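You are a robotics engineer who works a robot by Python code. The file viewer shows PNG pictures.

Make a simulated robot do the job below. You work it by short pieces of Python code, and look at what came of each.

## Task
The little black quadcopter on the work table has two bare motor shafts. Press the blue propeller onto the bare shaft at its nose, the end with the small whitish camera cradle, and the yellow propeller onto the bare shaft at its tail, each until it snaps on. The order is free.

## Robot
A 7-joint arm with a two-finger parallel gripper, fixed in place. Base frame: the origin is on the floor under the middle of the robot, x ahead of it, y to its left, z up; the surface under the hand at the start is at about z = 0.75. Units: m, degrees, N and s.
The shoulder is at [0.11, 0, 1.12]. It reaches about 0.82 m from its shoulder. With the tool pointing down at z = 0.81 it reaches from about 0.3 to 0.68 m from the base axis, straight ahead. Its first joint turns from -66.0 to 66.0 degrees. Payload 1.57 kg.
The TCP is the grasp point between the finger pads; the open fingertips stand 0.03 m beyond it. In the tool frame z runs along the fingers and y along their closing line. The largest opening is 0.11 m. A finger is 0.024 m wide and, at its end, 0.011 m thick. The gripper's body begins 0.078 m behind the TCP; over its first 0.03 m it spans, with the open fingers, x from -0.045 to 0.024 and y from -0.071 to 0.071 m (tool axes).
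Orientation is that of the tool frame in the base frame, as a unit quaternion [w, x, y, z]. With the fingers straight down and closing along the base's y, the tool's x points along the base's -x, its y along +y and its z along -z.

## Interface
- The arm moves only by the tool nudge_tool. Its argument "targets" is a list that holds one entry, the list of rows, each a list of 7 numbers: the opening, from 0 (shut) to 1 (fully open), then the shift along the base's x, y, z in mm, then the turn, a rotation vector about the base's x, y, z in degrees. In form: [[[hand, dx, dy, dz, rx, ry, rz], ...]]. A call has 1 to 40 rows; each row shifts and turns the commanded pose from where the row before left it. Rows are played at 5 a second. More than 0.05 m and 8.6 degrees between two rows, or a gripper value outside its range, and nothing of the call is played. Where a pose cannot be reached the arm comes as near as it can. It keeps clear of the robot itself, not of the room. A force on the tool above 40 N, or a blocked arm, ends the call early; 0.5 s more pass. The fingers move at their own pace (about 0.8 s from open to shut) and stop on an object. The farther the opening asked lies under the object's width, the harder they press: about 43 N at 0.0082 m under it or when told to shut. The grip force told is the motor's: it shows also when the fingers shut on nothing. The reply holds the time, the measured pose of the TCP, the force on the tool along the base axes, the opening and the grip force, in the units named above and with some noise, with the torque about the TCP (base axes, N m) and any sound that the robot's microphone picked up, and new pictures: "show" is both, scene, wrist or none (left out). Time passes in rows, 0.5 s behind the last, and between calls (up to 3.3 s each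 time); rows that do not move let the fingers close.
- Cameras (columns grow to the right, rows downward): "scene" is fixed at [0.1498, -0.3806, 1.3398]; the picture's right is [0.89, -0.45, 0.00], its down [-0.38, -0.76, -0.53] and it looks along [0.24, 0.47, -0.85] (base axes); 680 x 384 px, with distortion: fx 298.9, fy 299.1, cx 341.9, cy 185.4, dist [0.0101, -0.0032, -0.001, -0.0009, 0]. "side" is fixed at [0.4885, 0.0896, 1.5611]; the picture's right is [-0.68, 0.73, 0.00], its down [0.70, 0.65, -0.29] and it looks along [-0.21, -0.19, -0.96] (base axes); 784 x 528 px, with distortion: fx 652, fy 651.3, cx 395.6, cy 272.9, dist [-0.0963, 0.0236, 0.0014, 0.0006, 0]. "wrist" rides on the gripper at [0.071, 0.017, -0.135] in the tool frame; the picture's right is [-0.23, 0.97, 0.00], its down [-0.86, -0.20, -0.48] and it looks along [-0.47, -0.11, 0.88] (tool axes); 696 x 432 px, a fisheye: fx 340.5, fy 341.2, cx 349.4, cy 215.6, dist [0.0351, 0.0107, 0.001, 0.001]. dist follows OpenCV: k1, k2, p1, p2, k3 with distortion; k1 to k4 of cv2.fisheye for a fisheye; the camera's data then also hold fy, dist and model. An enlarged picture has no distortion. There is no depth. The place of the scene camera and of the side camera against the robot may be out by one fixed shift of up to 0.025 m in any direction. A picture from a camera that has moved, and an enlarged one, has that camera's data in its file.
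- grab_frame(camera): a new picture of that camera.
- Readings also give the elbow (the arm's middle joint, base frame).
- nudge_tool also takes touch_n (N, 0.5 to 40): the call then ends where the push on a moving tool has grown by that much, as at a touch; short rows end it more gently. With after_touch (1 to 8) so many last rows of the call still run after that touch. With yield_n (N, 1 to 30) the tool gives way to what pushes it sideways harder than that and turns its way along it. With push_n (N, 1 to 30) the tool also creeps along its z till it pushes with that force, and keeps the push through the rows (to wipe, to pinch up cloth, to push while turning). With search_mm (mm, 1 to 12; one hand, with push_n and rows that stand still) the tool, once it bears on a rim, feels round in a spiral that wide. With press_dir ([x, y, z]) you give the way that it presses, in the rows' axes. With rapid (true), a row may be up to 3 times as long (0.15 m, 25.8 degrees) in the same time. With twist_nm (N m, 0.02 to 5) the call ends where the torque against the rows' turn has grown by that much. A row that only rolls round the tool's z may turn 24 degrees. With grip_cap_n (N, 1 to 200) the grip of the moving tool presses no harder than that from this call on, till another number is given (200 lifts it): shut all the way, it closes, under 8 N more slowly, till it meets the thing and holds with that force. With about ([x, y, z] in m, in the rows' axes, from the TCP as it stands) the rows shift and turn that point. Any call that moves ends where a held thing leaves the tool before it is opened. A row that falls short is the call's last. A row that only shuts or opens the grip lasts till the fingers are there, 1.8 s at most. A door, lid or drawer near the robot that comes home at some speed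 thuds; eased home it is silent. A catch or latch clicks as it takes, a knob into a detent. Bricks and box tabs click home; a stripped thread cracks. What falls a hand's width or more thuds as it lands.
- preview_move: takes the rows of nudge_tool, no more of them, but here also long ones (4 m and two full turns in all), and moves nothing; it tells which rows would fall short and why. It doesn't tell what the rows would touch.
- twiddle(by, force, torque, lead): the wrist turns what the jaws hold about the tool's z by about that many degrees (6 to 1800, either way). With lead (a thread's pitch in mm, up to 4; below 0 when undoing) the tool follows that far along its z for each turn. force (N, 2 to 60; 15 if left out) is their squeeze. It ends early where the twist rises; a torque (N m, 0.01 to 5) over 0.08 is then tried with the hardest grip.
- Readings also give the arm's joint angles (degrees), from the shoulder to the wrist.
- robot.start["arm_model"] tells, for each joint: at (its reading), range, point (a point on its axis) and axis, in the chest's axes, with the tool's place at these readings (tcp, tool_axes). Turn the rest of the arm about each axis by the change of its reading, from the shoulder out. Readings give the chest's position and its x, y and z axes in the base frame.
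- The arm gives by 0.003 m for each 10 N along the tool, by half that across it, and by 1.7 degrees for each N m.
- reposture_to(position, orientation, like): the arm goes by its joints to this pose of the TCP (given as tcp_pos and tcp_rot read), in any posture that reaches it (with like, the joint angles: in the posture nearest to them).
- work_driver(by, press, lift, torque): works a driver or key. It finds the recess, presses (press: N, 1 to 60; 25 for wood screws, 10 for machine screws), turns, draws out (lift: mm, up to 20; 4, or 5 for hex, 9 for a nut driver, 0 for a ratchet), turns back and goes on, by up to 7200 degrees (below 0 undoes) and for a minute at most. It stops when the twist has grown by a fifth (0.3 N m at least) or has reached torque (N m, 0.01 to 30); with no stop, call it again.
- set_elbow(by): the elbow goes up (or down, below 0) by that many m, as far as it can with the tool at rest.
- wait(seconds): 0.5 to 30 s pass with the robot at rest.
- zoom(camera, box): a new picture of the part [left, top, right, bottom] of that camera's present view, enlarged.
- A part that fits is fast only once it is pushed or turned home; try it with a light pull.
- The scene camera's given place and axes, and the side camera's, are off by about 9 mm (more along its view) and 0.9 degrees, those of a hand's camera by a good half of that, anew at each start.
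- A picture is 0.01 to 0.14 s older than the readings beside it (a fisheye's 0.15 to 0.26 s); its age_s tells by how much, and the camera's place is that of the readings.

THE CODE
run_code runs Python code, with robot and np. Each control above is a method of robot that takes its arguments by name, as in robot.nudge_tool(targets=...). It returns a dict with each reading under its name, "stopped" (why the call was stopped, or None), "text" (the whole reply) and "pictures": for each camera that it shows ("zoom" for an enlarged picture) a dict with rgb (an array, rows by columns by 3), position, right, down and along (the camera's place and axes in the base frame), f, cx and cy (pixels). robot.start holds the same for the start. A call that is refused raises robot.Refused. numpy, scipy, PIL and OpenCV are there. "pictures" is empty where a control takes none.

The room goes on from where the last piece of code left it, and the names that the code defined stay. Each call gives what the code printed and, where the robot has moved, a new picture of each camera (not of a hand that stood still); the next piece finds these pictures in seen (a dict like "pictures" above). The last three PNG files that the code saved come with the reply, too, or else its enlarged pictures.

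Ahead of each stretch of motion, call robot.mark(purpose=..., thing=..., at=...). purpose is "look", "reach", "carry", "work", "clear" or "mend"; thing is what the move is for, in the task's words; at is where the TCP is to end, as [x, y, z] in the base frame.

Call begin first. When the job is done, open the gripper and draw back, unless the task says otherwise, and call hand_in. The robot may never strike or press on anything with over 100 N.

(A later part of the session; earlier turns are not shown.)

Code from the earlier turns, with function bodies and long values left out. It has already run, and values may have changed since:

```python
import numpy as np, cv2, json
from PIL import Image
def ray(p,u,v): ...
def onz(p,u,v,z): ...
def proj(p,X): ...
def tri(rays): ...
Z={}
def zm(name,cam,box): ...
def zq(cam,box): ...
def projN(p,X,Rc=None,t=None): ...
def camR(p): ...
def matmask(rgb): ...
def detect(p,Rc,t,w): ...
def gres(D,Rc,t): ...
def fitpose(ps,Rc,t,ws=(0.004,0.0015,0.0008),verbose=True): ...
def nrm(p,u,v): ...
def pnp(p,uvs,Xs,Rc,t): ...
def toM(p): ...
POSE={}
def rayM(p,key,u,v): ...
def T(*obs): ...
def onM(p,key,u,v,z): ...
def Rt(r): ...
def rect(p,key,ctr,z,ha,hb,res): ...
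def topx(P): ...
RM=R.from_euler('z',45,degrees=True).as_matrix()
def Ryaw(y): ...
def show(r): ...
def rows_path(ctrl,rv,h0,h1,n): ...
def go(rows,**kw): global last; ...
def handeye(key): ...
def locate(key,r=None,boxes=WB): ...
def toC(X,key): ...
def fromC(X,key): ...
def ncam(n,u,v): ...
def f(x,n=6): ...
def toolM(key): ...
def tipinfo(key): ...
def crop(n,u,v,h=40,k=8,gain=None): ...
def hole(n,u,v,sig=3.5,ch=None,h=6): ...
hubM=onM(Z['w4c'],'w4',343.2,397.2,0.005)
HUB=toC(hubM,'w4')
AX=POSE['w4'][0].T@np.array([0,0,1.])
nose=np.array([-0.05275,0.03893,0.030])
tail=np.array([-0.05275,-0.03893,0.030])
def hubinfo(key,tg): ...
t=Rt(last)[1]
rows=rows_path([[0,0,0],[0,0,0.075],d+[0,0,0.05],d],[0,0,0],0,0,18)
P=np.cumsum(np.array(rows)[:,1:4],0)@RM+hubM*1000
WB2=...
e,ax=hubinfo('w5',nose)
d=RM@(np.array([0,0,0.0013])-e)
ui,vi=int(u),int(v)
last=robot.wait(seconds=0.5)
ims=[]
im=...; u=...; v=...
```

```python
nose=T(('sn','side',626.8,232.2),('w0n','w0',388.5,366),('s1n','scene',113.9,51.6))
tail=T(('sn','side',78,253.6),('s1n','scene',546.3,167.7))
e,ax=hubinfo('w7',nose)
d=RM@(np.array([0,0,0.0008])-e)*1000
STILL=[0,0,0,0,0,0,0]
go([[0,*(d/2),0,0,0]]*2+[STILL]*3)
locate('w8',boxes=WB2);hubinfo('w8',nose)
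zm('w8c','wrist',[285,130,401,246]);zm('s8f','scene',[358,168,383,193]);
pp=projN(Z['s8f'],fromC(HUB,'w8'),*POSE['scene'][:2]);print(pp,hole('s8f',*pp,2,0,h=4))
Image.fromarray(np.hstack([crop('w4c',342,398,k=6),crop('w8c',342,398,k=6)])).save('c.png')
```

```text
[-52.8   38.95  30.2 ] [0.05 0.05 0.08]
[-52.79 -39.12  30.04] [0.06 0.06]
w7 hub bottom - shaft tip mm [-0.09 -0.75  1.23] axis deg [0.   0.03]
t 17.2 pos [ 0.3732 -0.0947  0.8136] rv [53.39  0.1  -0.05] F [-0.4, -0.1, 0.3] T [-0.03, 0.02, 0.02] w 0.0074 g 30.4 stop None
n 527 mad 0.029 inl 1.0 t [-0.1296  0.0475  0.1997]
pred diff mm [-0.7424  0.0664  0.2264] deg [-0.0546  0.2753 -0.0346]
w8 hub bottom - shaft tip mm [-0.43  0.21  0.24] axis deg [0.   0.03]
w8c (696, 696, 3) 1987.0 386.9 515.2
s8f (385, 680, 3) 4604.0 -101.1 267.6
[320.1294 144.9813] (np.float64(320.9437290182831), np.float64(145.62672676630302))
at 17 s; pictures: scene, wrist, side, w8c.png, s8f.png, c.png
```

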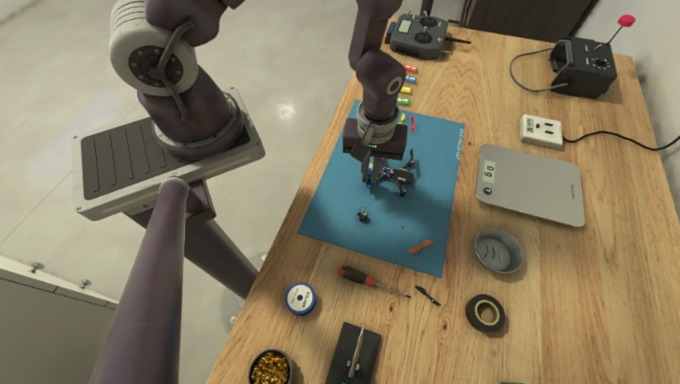

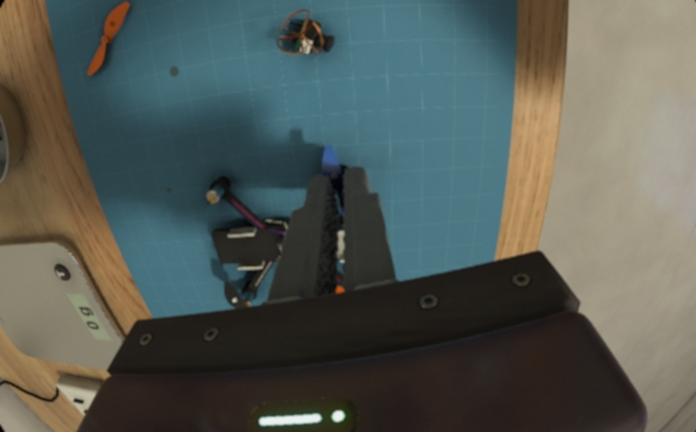

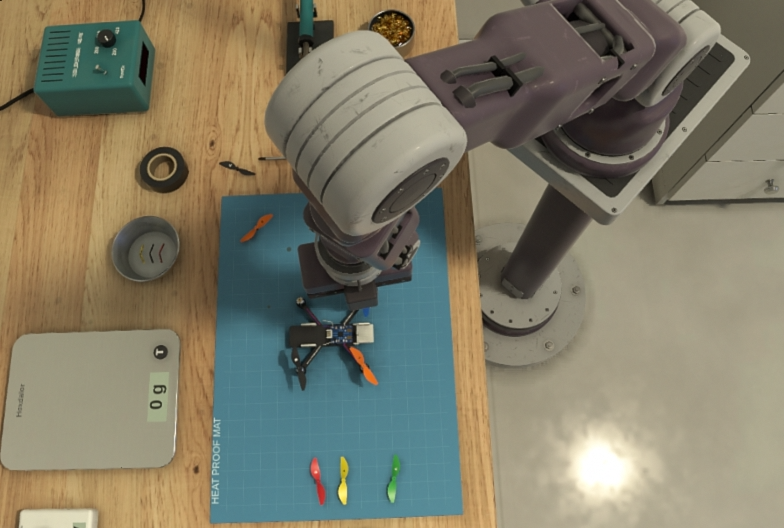

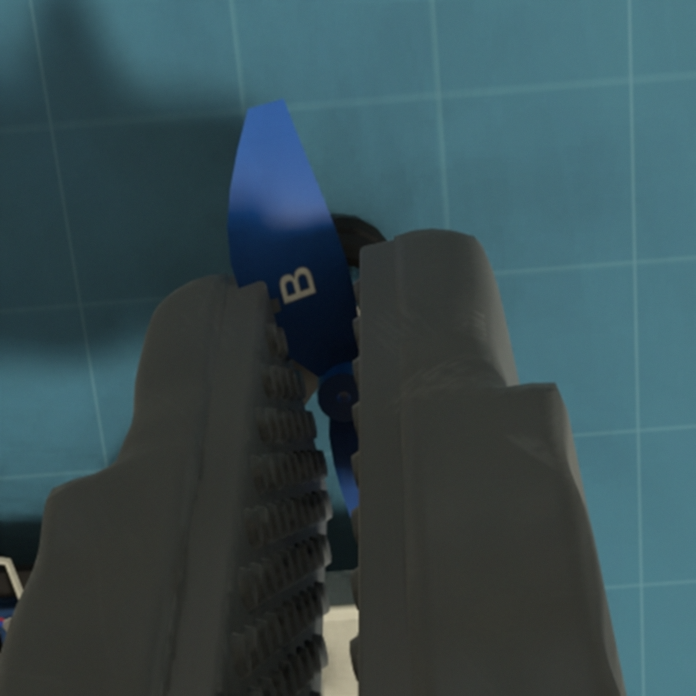

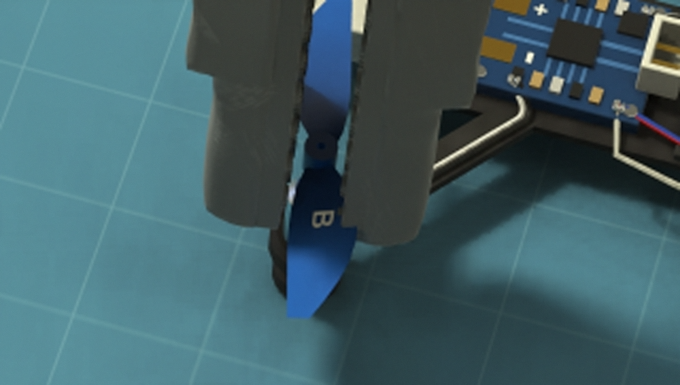

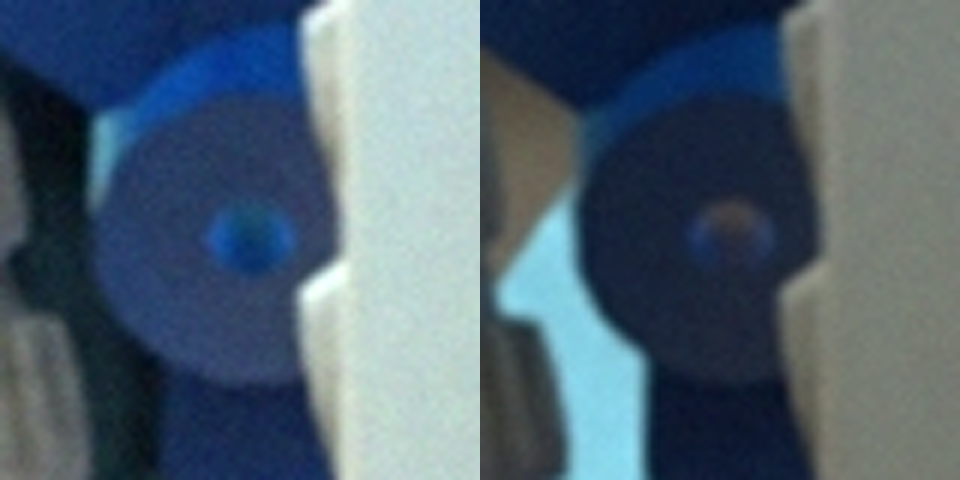

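```python
d=RM@np.array([0.35,-0.1,0])
robot.mark(purpose='work',thing='blue propeller',at=list(map(float,Rt(last)[1]+[0,0,-0.0042])))
r=go([[0,d[0],d[1],0,0,0,0]]+[[0,0,0,-0.3,0,0,0]]*8+[STILL]*2,touch_n=3);print(r['text'])
locate('w9',boxes=WB2);hubinfo('w9',nose)
zm('w9c','wrist',[285,130,401,246]);zm('s9f','scene',[358,168,383,193]);
```

```text
t 19.2 pos [ 0.3734 -0.0939  0.8129] rv [53.39  0.1  -0.05] F [0.0, 0.0, 1.1] T [0.0, 0.02, 0.0] w 0.0074 g 30.3 stop stopped in row 8: the force on the tool changed by as much as was asked; the commanded pose now lies on the row's line, as far along as the tool got
time: 19.2
tcp_pos: [0.3734, -0.0939, 0.8129]
tcp_rot: [-0.001, -0.449, 0.893, 0.0]
contact_force: [0.0, 0.0, 1.1]
ft_torque: [0.0, 0.02, 0.0]
width: 0.0074
gripper_force: 30.3
joint angles: [6.0, 54.7, -5.8, 138.6, -19.5, -13.8, -43.7]
elbow: [0.3964, -0.0307, 1.292]
joints allow a turn about the tool's z of: [320.0, -170.0]
chest position: [0.11, -0.0001, 1.1211]
chest axes: [[1.0, 0.0, 0.0], [0.0, 1.0, 0.0], [0.0, 0.0, 1.0]]
stopped in row 8: the force on the tool changed by as much as was asked; the commanded pose now lies on the row's line, as far along as the tool got
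n 531 mad 0.028 inl 1.0 t [-0.1285  0.0475  0.1995]
pred diff mm [-0.358  -0.3905  0.7394] deg [-0.0704  0.2761 -0.0298]
w9 hub bottom - shaft tip mm [0.66 0.14 0.06] axis deg [0.   0.05]
w9c (696, 696, 3) 1987.0 386.9 515.2
s9f (385, 680, 3) 4604.0 -101.1 267.6
at 19 s; pictures: scene, wrist, side, w9c.png, s9f.png
```

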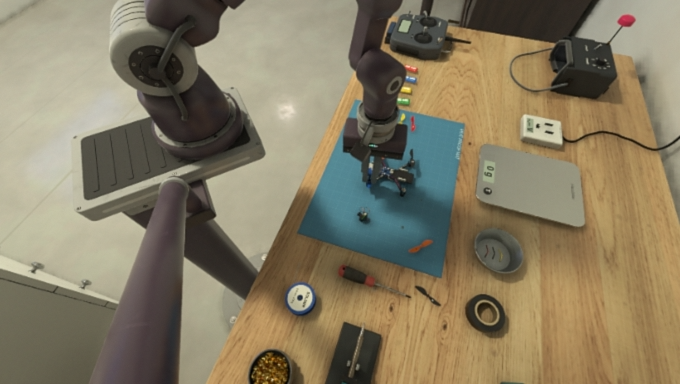

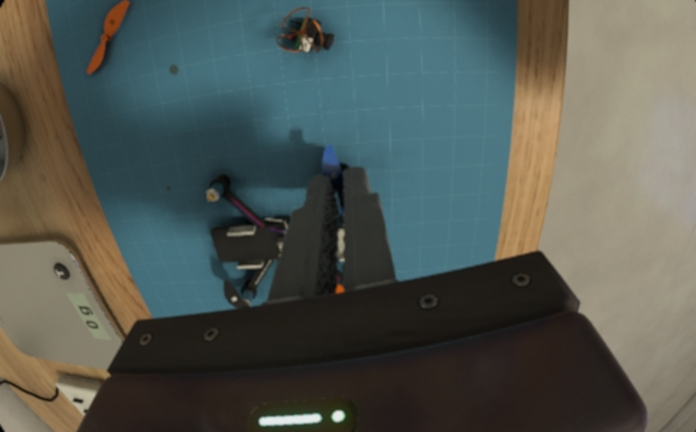

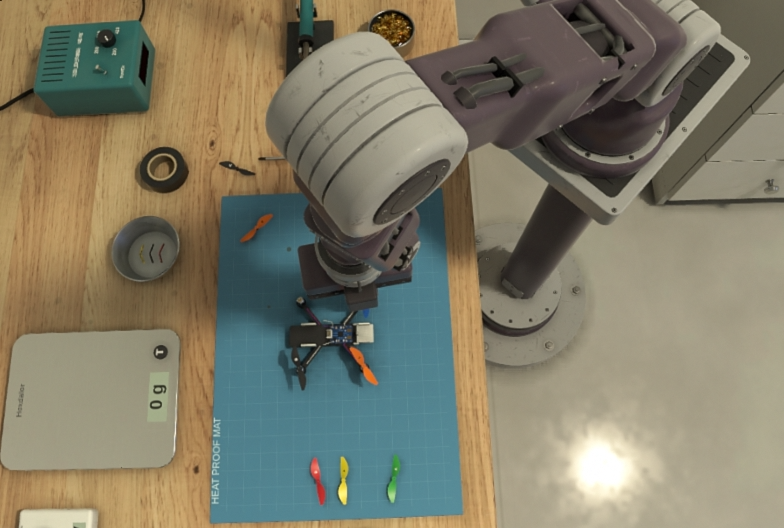

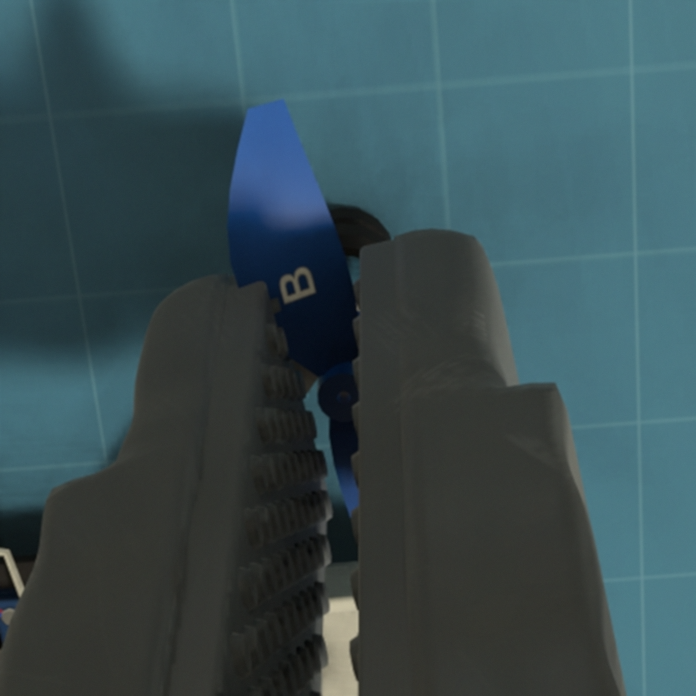

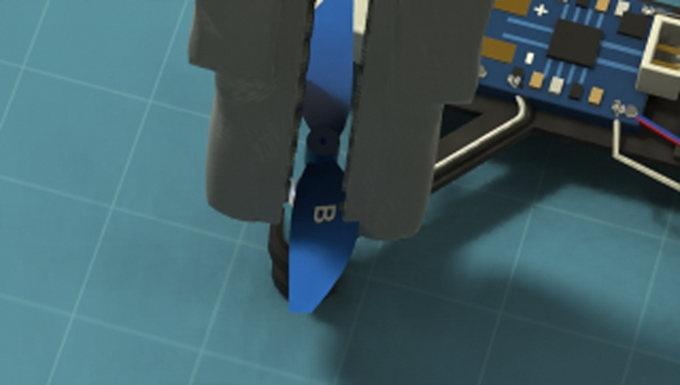

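```python
d=RM@np.array([-0.6,-0.1,-0.15])
r=go([[0,*(d/3),0,0,0]]*3+[STILL]*3,touch_n=5);print(r.get('mean force'))
locate('w10',boxes=WB2);hubinfo('w10',nose)
def tailcheck(key,tg=None):
    p=zm(key+'t','wrist',[165,130,281,246]);pp=projN(p,tail,*POSE[key][:2])
    hsv=cv2.cvtColor(p['rgb'],cv2.COLOR_RGB2HSV);m=((hsv[...,0]>12)&(hsv[...,0]<28)&(hsv[...,1]>150)&(hsv[...,2]>60)).astype(np.uint8)
    v,u=np.nonzero(m);k=np.hypot(u-pp[0],v-pp[1])<80;(cu,cv),rr=cv2.minEnclosingCircle(np.c_[u[k],v[k]].astype(np.float32));print('tail brass',onM(p,key,cu,cv,0.0256)*1000,rr)
tailcheck('w10');zm('s10f','scene',[358,168,383,193]);
```

```text
t 20.6 pos [ 0.3731 -0.096   0.8131] rv [53.39  0.1  -0.05] F [0.1, 0.3, 0.3] T [-0.01, 0.03, -0.01] w 0.0074 g 30.0 stop None
[0.0, -0.18, 0.18]
n 524 mad 0.028 inl 1.0 t [-0.1294  0.0472  0.1995]
pred diff mm [0.3653 0.6247 0.4988] deg [-0.0534  0.2732 -0.0318]
w10 hub bottom - shaft tip mm [-0.31 -0.07  0.02] axis deg [0.   0.03]
w10t (696, 696, 3) 1730.9 1048.5 506.0
tail brass [-53.4581 -38.7069  25.6   ] 18.576946258544922
s10f (385, 680, 3) 4604.0 -101.1 267.6
at 21 s; pictures: scene, wrist, side, w10t.png, s10f.png
```

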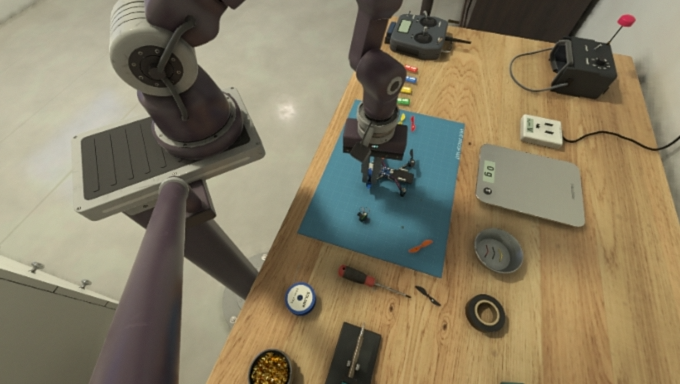

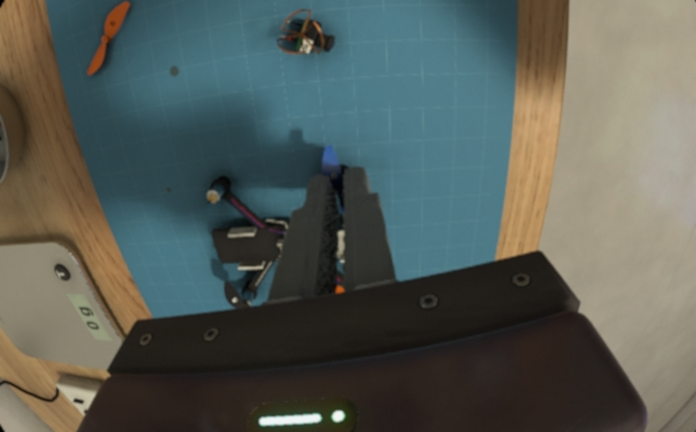

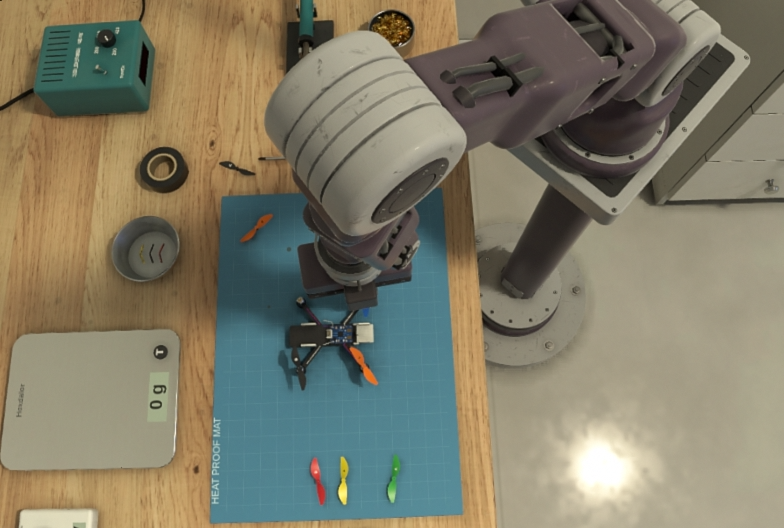

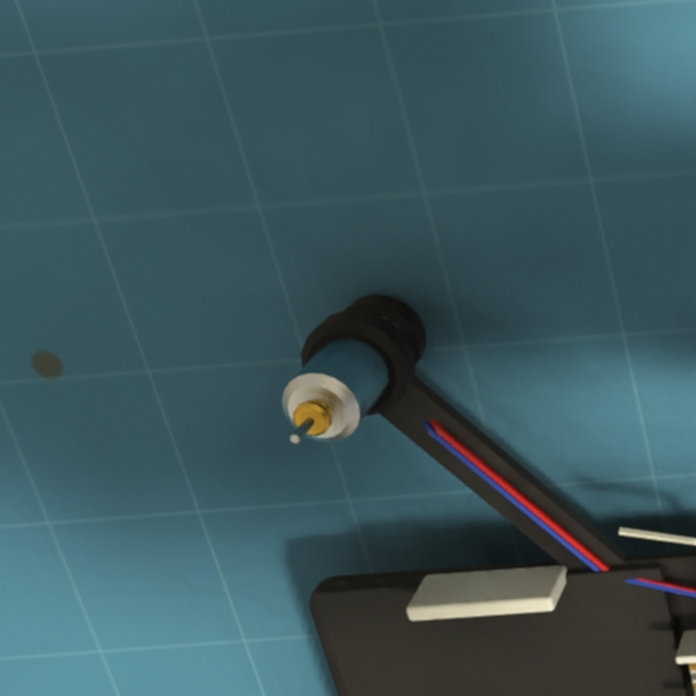

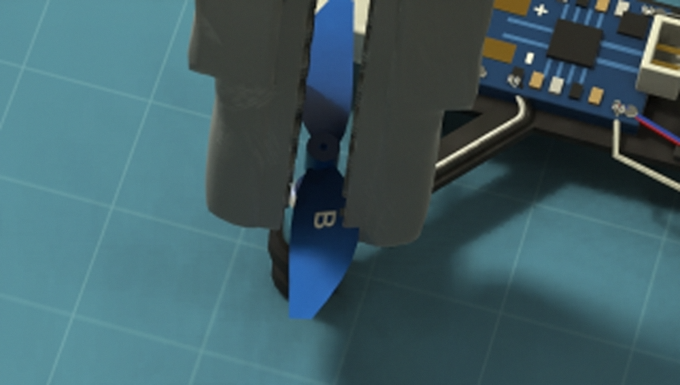

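```python
T(('sn','side',78,253.6),('s1n','scene',546.3,167.7),('w10t','w10',294.7,438.7))
d=RM@np.array([0.15,0.03,0])
r=go([[0,d[0],d[1],-0.3,0,0,0]]+[[0,0,0,-0.3,0,0,0]]*6+[STILL]*3,touch_n=6);print(r['text'])
locate('w11',boxes=WB2);hubinfo('w11',nose)
zm('w11c','wrist',[285,130,401,246]);zm('s11f','scene',[358,168,383,193]);
```

```text
[-52.83 -39.14  30.03] [0.08 0.06 0.08]
t 22.8 pos [ 0.3735 -0.0959  0.8112] rv [53.39  0.1  -0.05] F [-0.7, -0.7, 0.6] T [-0.04, 0.0, 0.0] w 0.0074 g 30.7 stop None
time: 22.8
tcp_pos: [0.3735, -0.0959, 0.8112]
tcp_rot: [-0.001, -0.449, 0.893, 0.0]
contact_force: [-0.7, -0.7, 0.6]
mean force: [0.01, 0.03, 0.21]
ft_torque: [-0.04, 0.0, 0.0]
width: 0.0074
gripper_force: 30.7
joint angles: [6.1, 55.1, -5.9, 138.5, -19.5, -14.1, -43.9]
elbow: [0.3985, -0.0342, 1.2884]
joints allow a turn about the tool's z of: [320.0, -170.0]
chest position: [0.11, -0.0001, 1.1211]
chest axes: [[1.0, 0.0, 0.0], [0.0, 1.0, 0.0], [0.0, 0.0, 1.0]]
n 520 mad 0.028 inl 1.0 t [-0.1294  0.0473  0.1975]
pred diff mm [0.0496 0.8668 0.3764] deg [-0.0542  0.2694 -0.0349]
w11 hub bottom - shaft tip mm [-0.26 -0.05 -2.  ] axis deg [-0.    0.03]
w11c (696, 696, 3) 1987.0 386.9 515.2
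s11f (385, 680, 3) 4604.0 -101.1 267.6
at 23 s; pictures: scene, wrist, side, w11c.png, s11f.png
```

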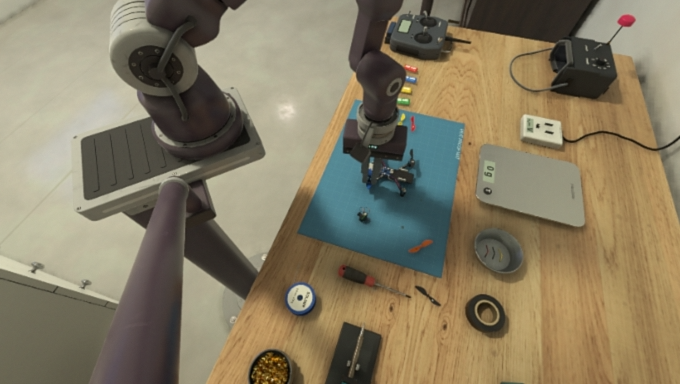

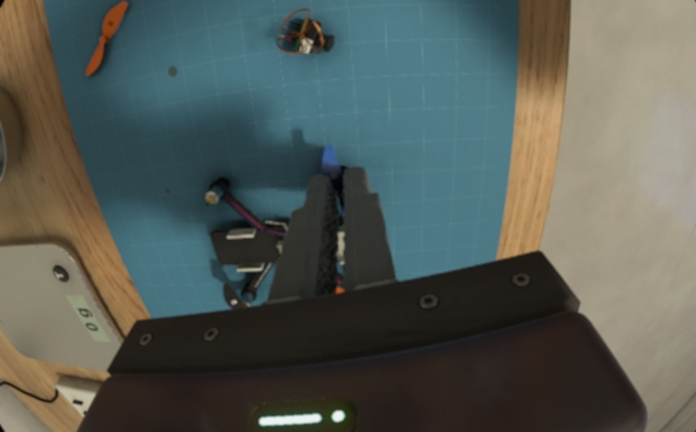

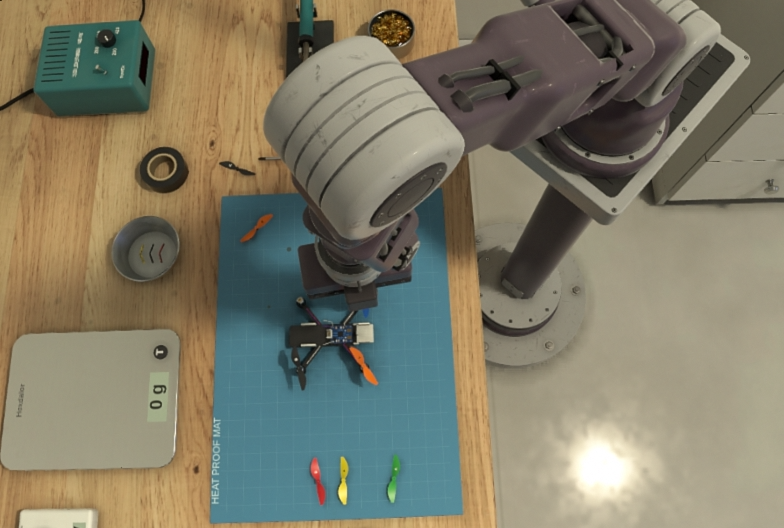

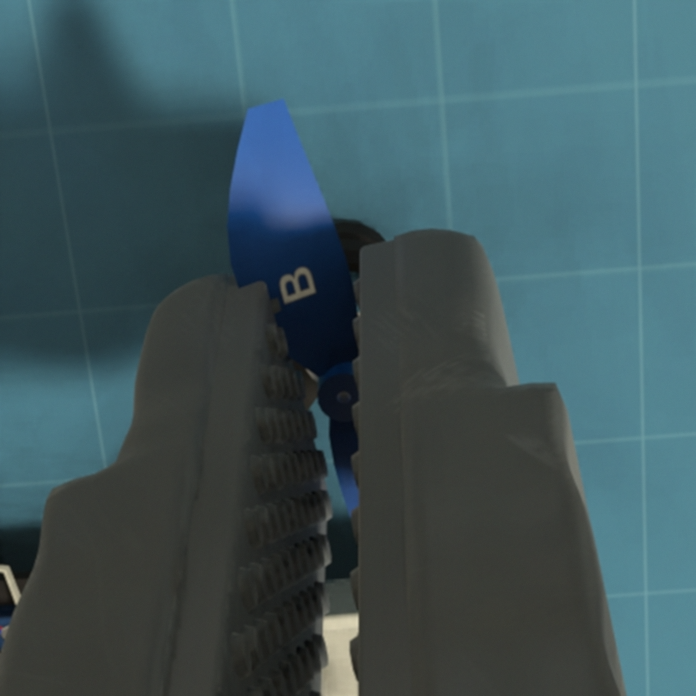

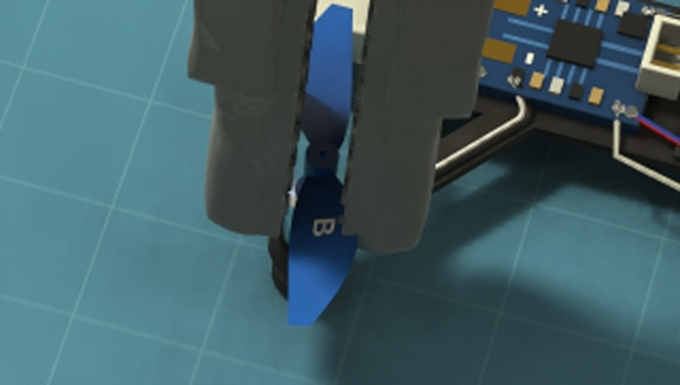

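```python
r=go([[0,0,0,-0.5,0,0,0]]*12+[STILL]*3,touch_n=12);print(r['text'])
locate('w12',boxes=WB2);hubinfo('w12',nose)
zm('w12c','wrist',[285,130,401,246]);zm('s12f','scene',[358,168,383,193]);
```

```text
t 25.8 pos [ 0.3737 -0.0954  0.8095] rv [53.39  0.1  -0.05] F [0.6, 1.0, 0.8] T [0.0, 0.02, 0.01] w 0.0074 g 30.9 stop stopped in row 12: the force on the tool changed by as much as was asked; the commanded pose now lies on the row's line, as far along as the tool got
time: 25.8
tcp_pos: [0.3737, -0.0954, 0.8095]
tcp_rot: [-0.001, -0.449, 0.893, 0.0]
contact_force: [0.6, 1.0, 0.8]
ft_torque: [0.0, 0.02, 0.01]
width: 0.0074
gripper_force: 30.9
joint angles: [6.0, 55.6, -6.0, 138.4, -19.4, -14.5, -43.9]
elbow: [0.4006, -0.0343, 1.2868]
joints allow a turn about the tool's z of: [330.0, -170.0]
chest position: [0.11, -0.0001, 1.1211]
chest axes: [[1.0, 0.0, 0.0], [0.0, 1.0, 0.0], [0.0, 0.0, 1.0]]
heard: snap
stopped in row 12: the force on the tool changed by as much as was asked; the commanded pose now lies on the row's line, as far along as the tool got
n 519 mad 0.028 inl 1.0 t [-0.1295  0.0474  0.1955]
pred diff mm [-0.5437  0.7953  0.1182] deg [-0.0378  0.2734 -0.0336]
w12 hub bottom - shaft tip mm [-0.37  0.14 -3.97] axis deg [0.   0.01]
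w12c (696, 696, 3) 1987.0 386.9 515.2
s12f (385, 680, 3) 4604.0 -101.1 267.6
at 26 s; pictures: scene, wrist, side, w12c.png, s12f.png
```

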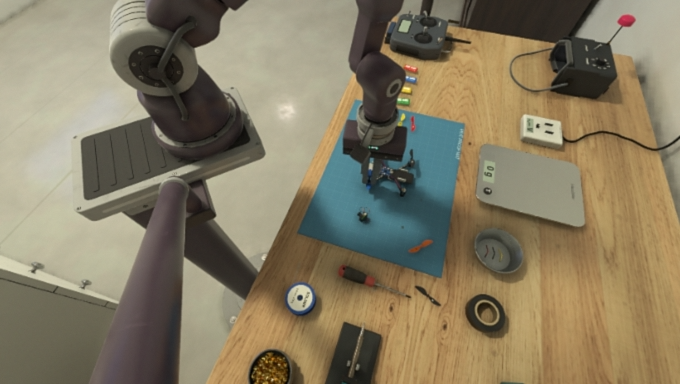

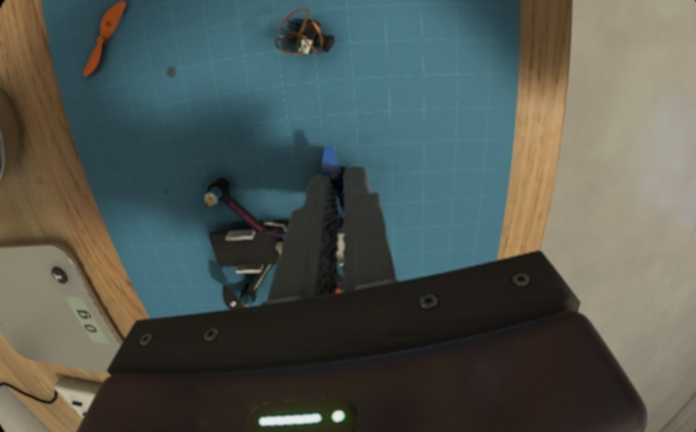

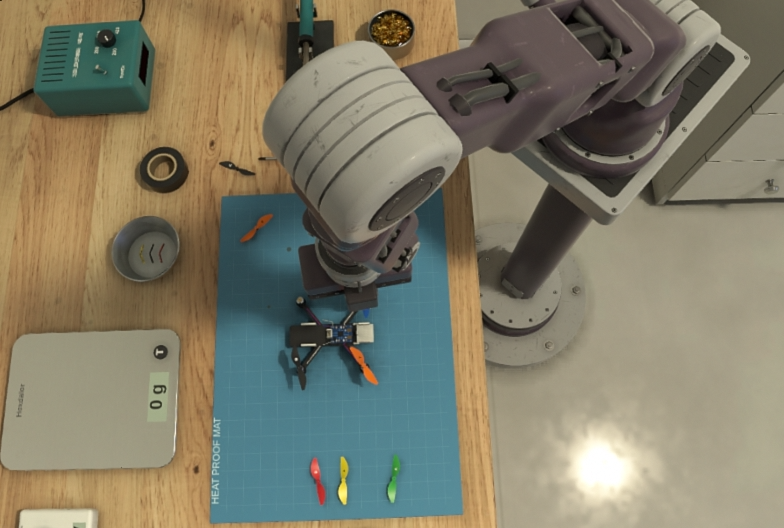

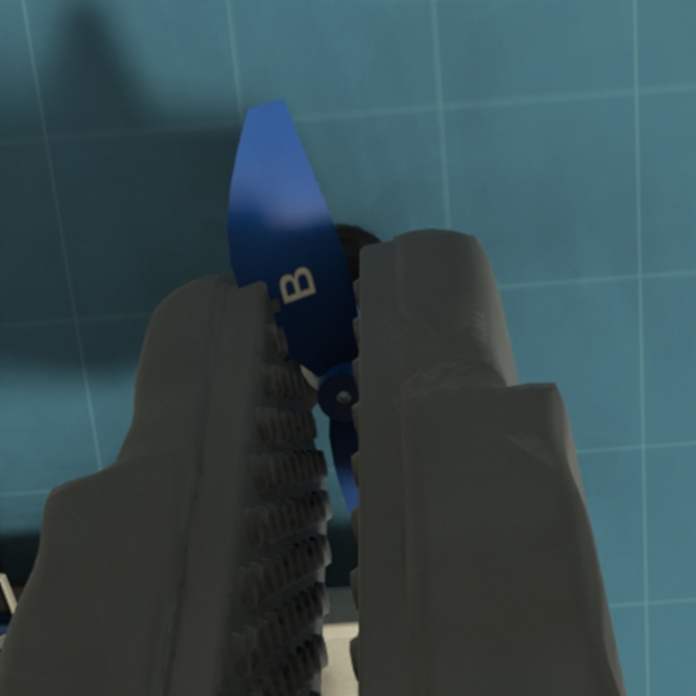

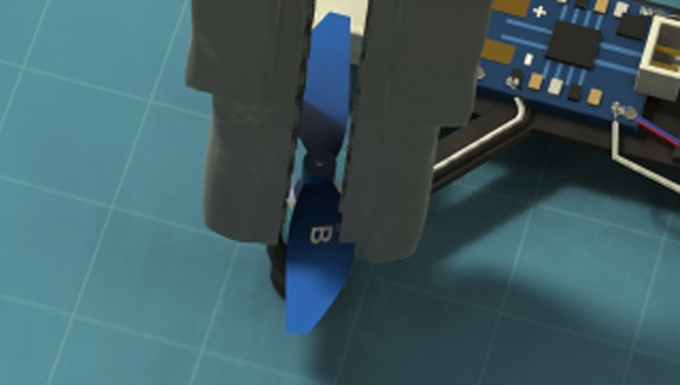

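```python
zm('s12q','scene',[360,155,425,200])
robot.mark(purpose='work',thing='blue propeller',at=list(map(float,Rt(last)[1]+[0,0,0.0015])))
r=go([[0,0,0,0.6,0,0,0]]*3+[STILL]*3,touch_n=3);print(r['text'])
locate('w13',boxes=WB2);hubinfo('w13',nose)
zm('s13q','scene',[360,155,425,200]);zm('w13c','wrist',[285,130,401,246]);zm('s13f','scene',[358,168,383,193]);
def shift(a,b,box):
    x0,y0,x1,y1=box;A=cv2.cvtColor(Z[a]['rgb'],cv2.COLOR_RGB2GRAY);B=cv2.cvtColor(Z[b]['rgb'],cv2.COLOR_RGB2GRAY)
    m=cv2.matchTemplate(B[y0-14:y1+14,x0-14:x1+14],A[y0:y1,x0:x1],cv2.TM_CCOEFF_NORMED);j,i=np.unravel_index(m.argmax(),m.shape);return i-14,j-14,m.max()
print('board',shift('s12f','s13f',(500,20,640,120)),'B',shift('s12f','s13f',(300,215,340,255)))
Image.fromarray(np.vstack([Z['s12q']['rgb'],Z['s13q']['rgb']])).save('c.png')
```

```text
s12q (385, 680, 3) 2555.9 -92.8 259.6
t 27.1 pos [ 0.3719 -0.0946  0.8099] rv [53.39  0.1  -0.05] F [-0.1, -0.2, -0.1] T [-0.01, 0.05, 0.0] w 0.0074 g 30.9 stop None
time: 27.1
tcp_pos: [0.3719, -0.0946, 0.8099]
tcp_rot: [-0.001, -0.449, 0.893, 0.0]
contact_force: [-0.1, -0.2, -0.1]
mean force: [-0.06, -0.05, -0.29]
ft_torque: [-0.01, 0.05, 0.0]
width: 0.0074
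gripper_force: 30.9
joint angles: [6.0, 55.3, -5.9, 138.4, -19.5, -14.2, -43.9]
elbow: [0.4013, -0.0331, 1.2894]
joints allow a turn about the tool's z of: [320.0, -170.0]
chest position: [0.11, -0.0001, 1.1211]
chest axes: [[1.0, 0.0, 0.0], [0.0, 1.0, 0.0], [0.0, 0.0, 1.0]]
n 523 mad 0.03 inl 1.0 t [-0.1295  0.0474  0.1968]
pred diff mm [ 0.2129 -1.0803  0.9874] deg [-0.0353  0.2957 -0.0329]
w13 hub bottom - shaft tip mm [-0.39  0.11 -2.73] axis deg [0.02 0.01]
s13q (385, 680, 3) 2555.9 -92.8 259.6
w13c (696, 696, 3) 1987.0 386.9 515.2
s13f (385, 680, 3) 4604.0 -101.1 267.6
board (np.int64(14), np.int64(2), np.float32(0.1316331)) B (np.int64(1), np.int64(-5), np.float32(0.97468793))
at 28 s; pictures: scene, wrist, side, w13c.png, s13f.png, c.png
```

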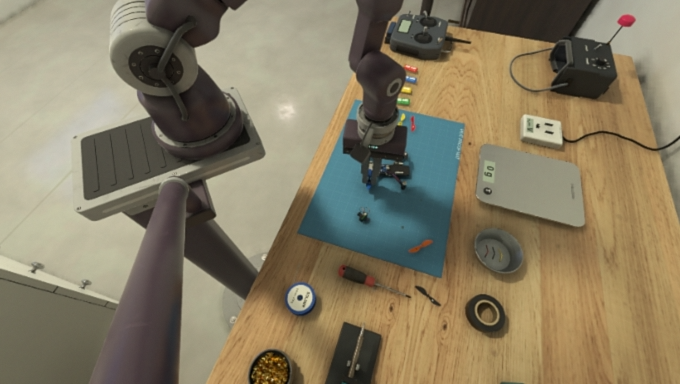

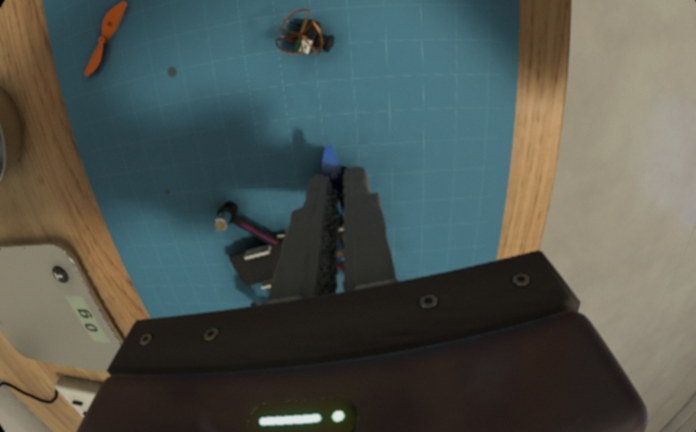

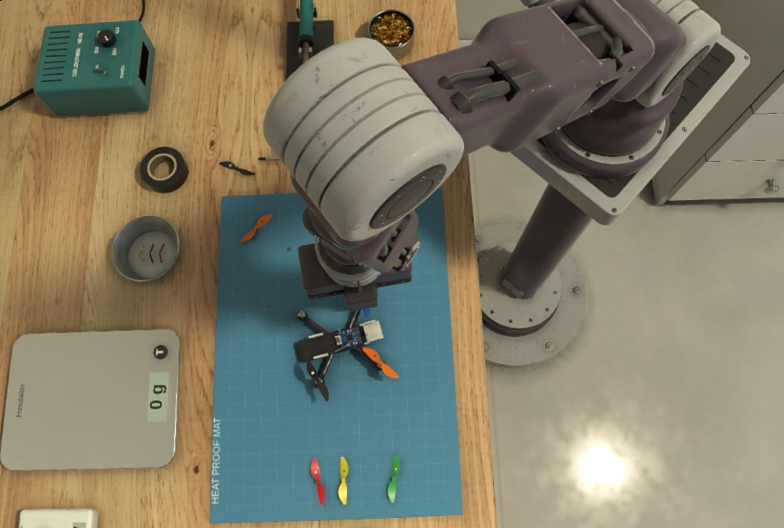

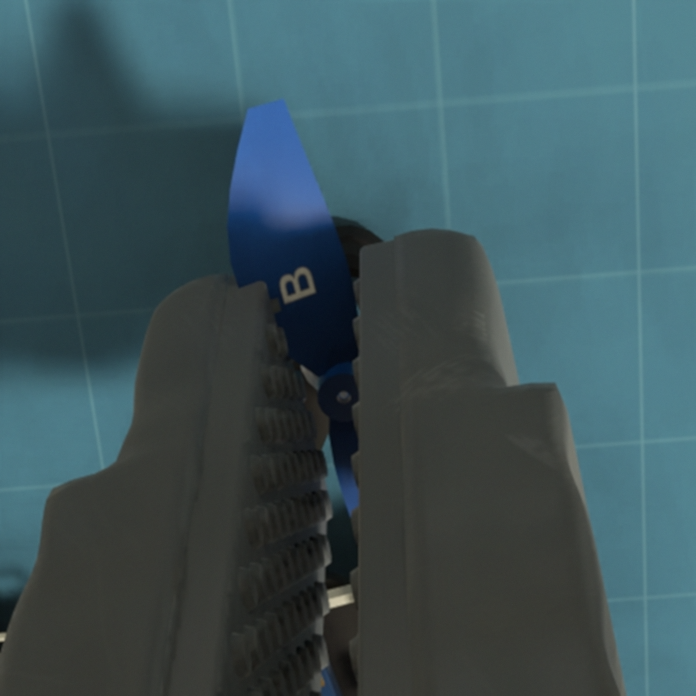

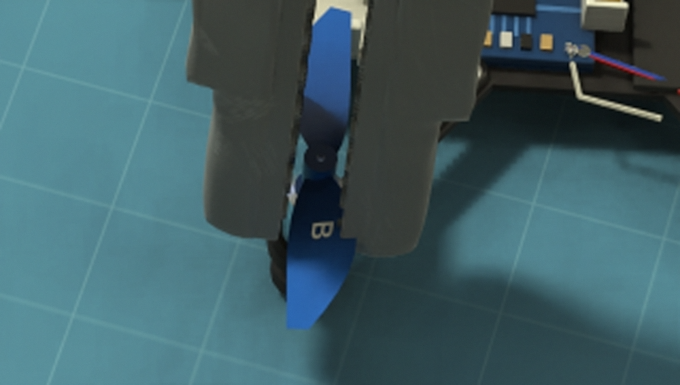

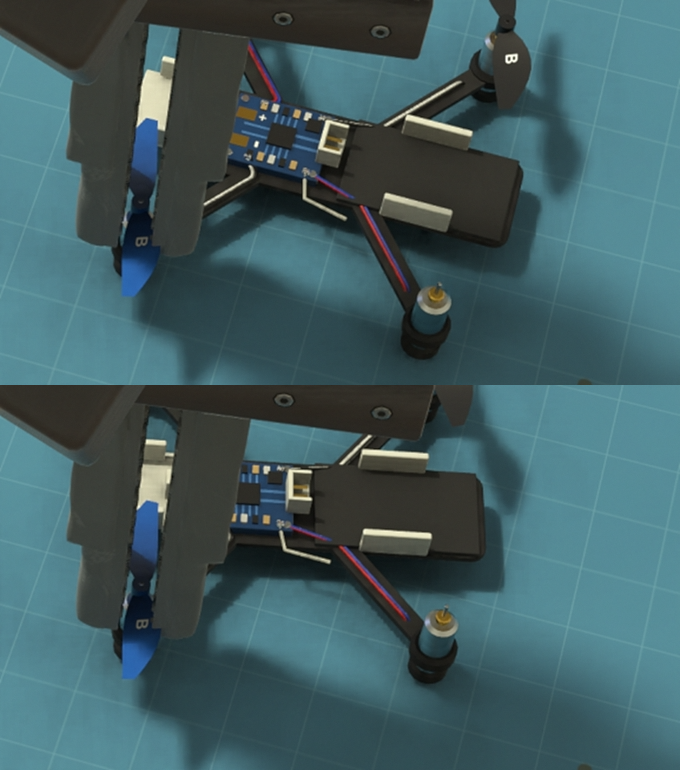

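```python
robot.mark(purpose='work',thing='blue propeller',at=list(map(float,Rt(last)[1]+[0,0,-0.0018])))
r=go([[0,0,0,-1.8,0,0,0]]+[STILL]*2);print(r['text'])
locate('w14',boxes=WB2);hubinfo('w14',nose)
zm('sq14','side',[280,290,410,410]);zm('w14t','wrist',[175,165,291,281]);zm('s14q','scene',[360,150,425,200]);
```

```text
t 28.9 pos [ 0.3721 -0.0951  0.8101] rv [53.39  0.1  -0.05] F [0.0, 0.1, 0.0] T [0.0, 0.01, -0.02] w 0.0074 g 30.1 stop None
time: 28.9
tcp_pos: [0.3721, -0.0951, 0.8101]
tcp_rot: [-0.001, -0.449, 0.893, 0.0]
contact_force: [0.0, 0.1, 0.0]
mean force: [0.1, 0.38, -0.35]
ft_torque: [0.0, 0.01, -0.02]
width: 0.0074
gripper_force: 30.1
joint angles: [6.0, 55.5, -6.0, 138.4, -19.4, -14.4, -43.9]
elbow: [0.3996, -0.0322, 1.2862]
joints allow a turn about the tool's z of: [330.0, -170.0]
chest position: [0.11, -0.0001, 1.1211]
chest axes: [[1.0, 0.0, 0.0], [0.0, 1.0, 0.0], [0.0, 0.0, 1.0]]
n 534 mad 0.027 inl 1.0 t [-0.1295  0.0475  0.1956]
pred diff mm [ 0.3439 -0.499  -0.3928] deg [-0.0333  0.299  -0.0439]
w14 hub bottom - shaft tip mm [-0.48  0.19 -3.91] axis deg [0.03 0.01]
sq14 (527, 784, 3) 2839.6 614.0 -74.8
w14t (696, 696, 3) 1786.5 1004.8 304.8
s14q (385, 680, 3) 2302.0 -49.8 272.0
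at 29 s; pictures: scene, wrist, side, sq14.png, w14t.png, s14q.png
```

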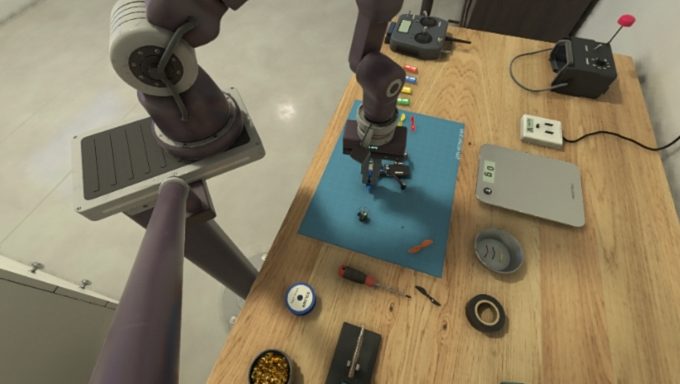

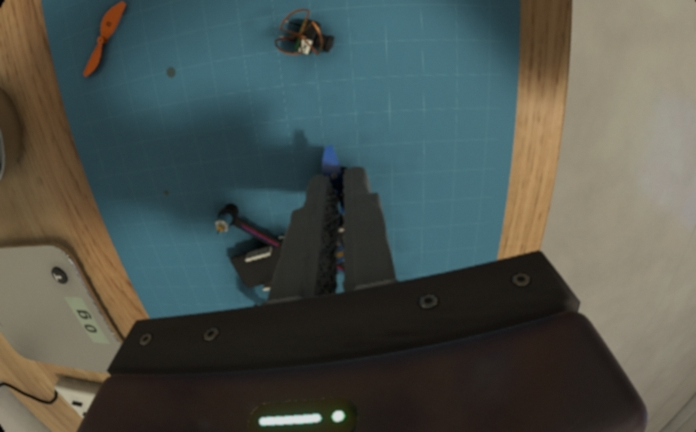

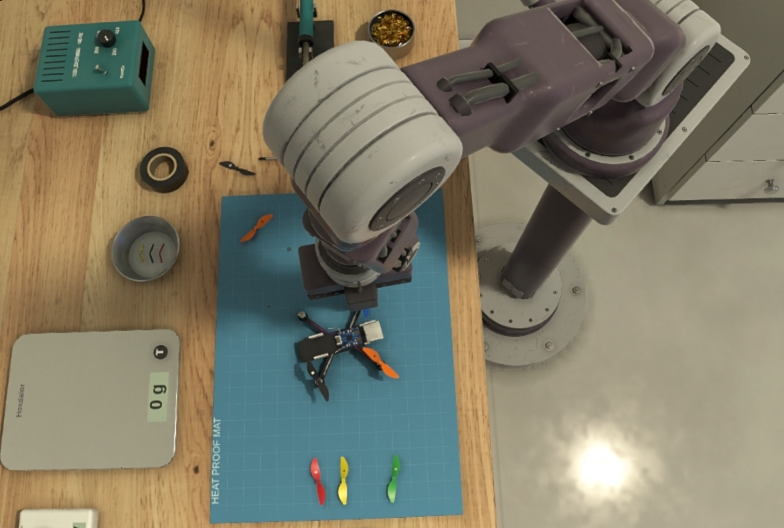

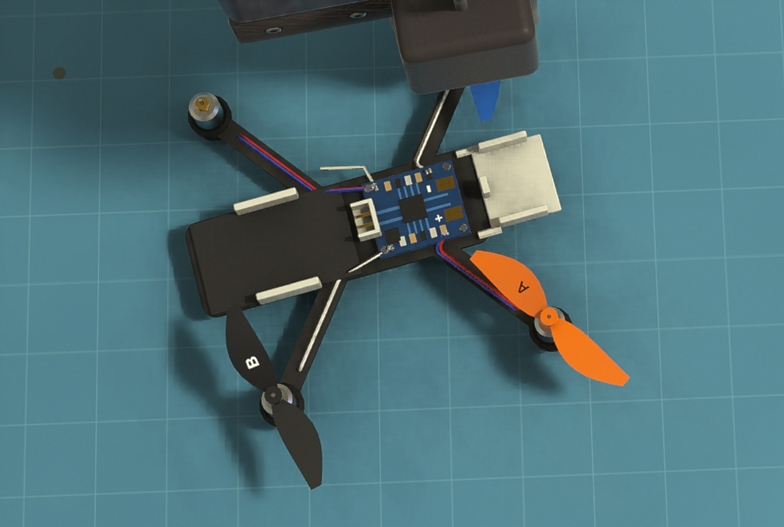

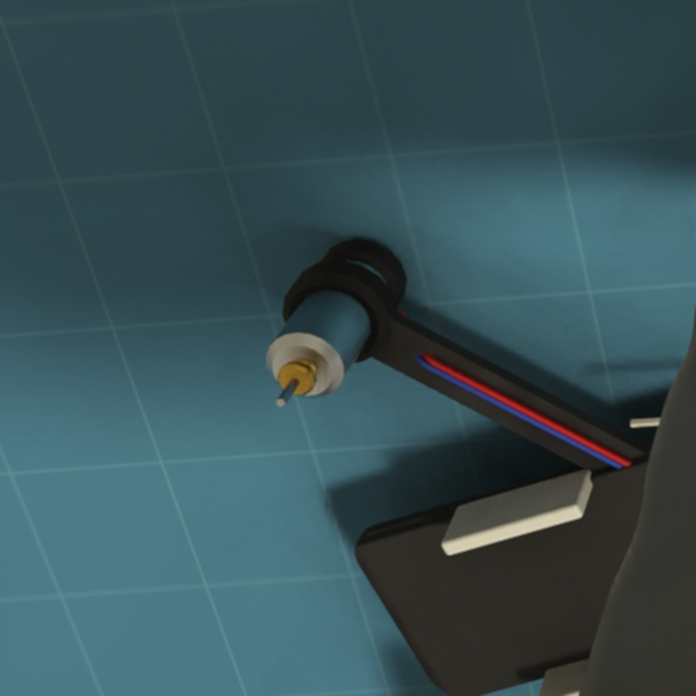

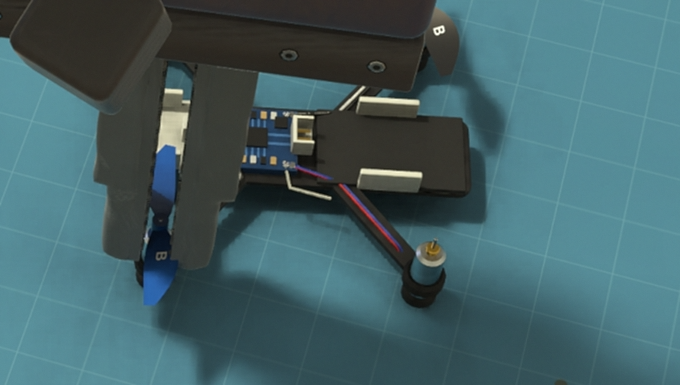

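```python
tail14=T(('sq14','side',201.5,100),('w14t','w14',280.5,402.5),('s14q','scene',433.5,241.5))
tip=tipinfo('w14');t=Rt(last)[1]
HO=0.0175/0.11
robot.mark(purpose='clear',thing='blue propeller',at=list(map(float,t+[0,0,0.012])))
go([[HO,0,0,0,0,0,0]]*2+[[HO,0,0,z,0,0,0] for z in (1.5,4,6.5)])
assert last['width']>0.015 and last['stopped'] is None
d=RM@(np.array([0.1649,0.0099,0.007])-tip-[0,0,0.012])
rows=rows_path([[0,0,0],[0,0,0.05],d+[0,0,0.07],d],[0,0,-5.0],HO,HO,17)
print((np.cumsum(np.array(rows)[:,1:4],0)@RM+tip*1000+[0,0,12])[::2].round(0))
robot.mark(purpose='reach',thing='yellow propeller',at=list(map(float,t+[0,0,0.012]+d)))
go(rows+[[HO,0,0,0,0,0,0]]*2)
locate('w15');tipinfo('w15')
zm('w15c','wrist',[285,130,401,246]);zm('sq15','side',[280,275,410,362]);zm('s15q','scene',[360,165,425,200]);
```

```text
[-35.02 -36.57  29.68] [0.27 0.56 0.51]
w14 tip [-53.7052  39.1102  26.5781] [53.2349  0.19   -0.5529]
t 30.7 pos [ 0.373  -0.0941  0.8212] rv [53.39  0.1  -0.05] F [0.2, 0.8, -0.3] T [-0.02, 0.03, 0.04] w 0.0169 g 0.2 stop None
[[-54.  39.  40.]
 [-49.  39.  50.]
 [-29.  36.  62.]
 [ 14.  30.  69.]
 [ 70.  23.  66.]
 [122.  16.  53.]
 [153.  11.  33.]
 [164.  10.  15.]
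 [165.  10.   7.]]
t 34.6 pos [0.5506 0.0385 0.791 ] rv [48.57 -0.1   0.05] F [-0.2, -0.5, -0.5] T [0.01, -0.02, 0.04] w 0.0169 g 0.1 stop None
n 410 mad 0.032 inl 1.0 t [0.0893 0.0238 0.1771]
pred diff mm [-1.8055  0.8802  0.5314] deg [0.0263 0.1503 0.0217]
w15 tip [165.2808   9.0179   8.5883] [48.4775 -0.0576 -0.3145]
w15c (696, 696, 3) 1987.0 386.9 515.2
sq15 (527, 784, 3) 3914.5 697.2 -11.9
s15q (385, 680, 3) 3129.1 -189.8 222.3
at 35 s; pictures: scene, wrist, side, w15c.png, sq15.png, s15q.png
```

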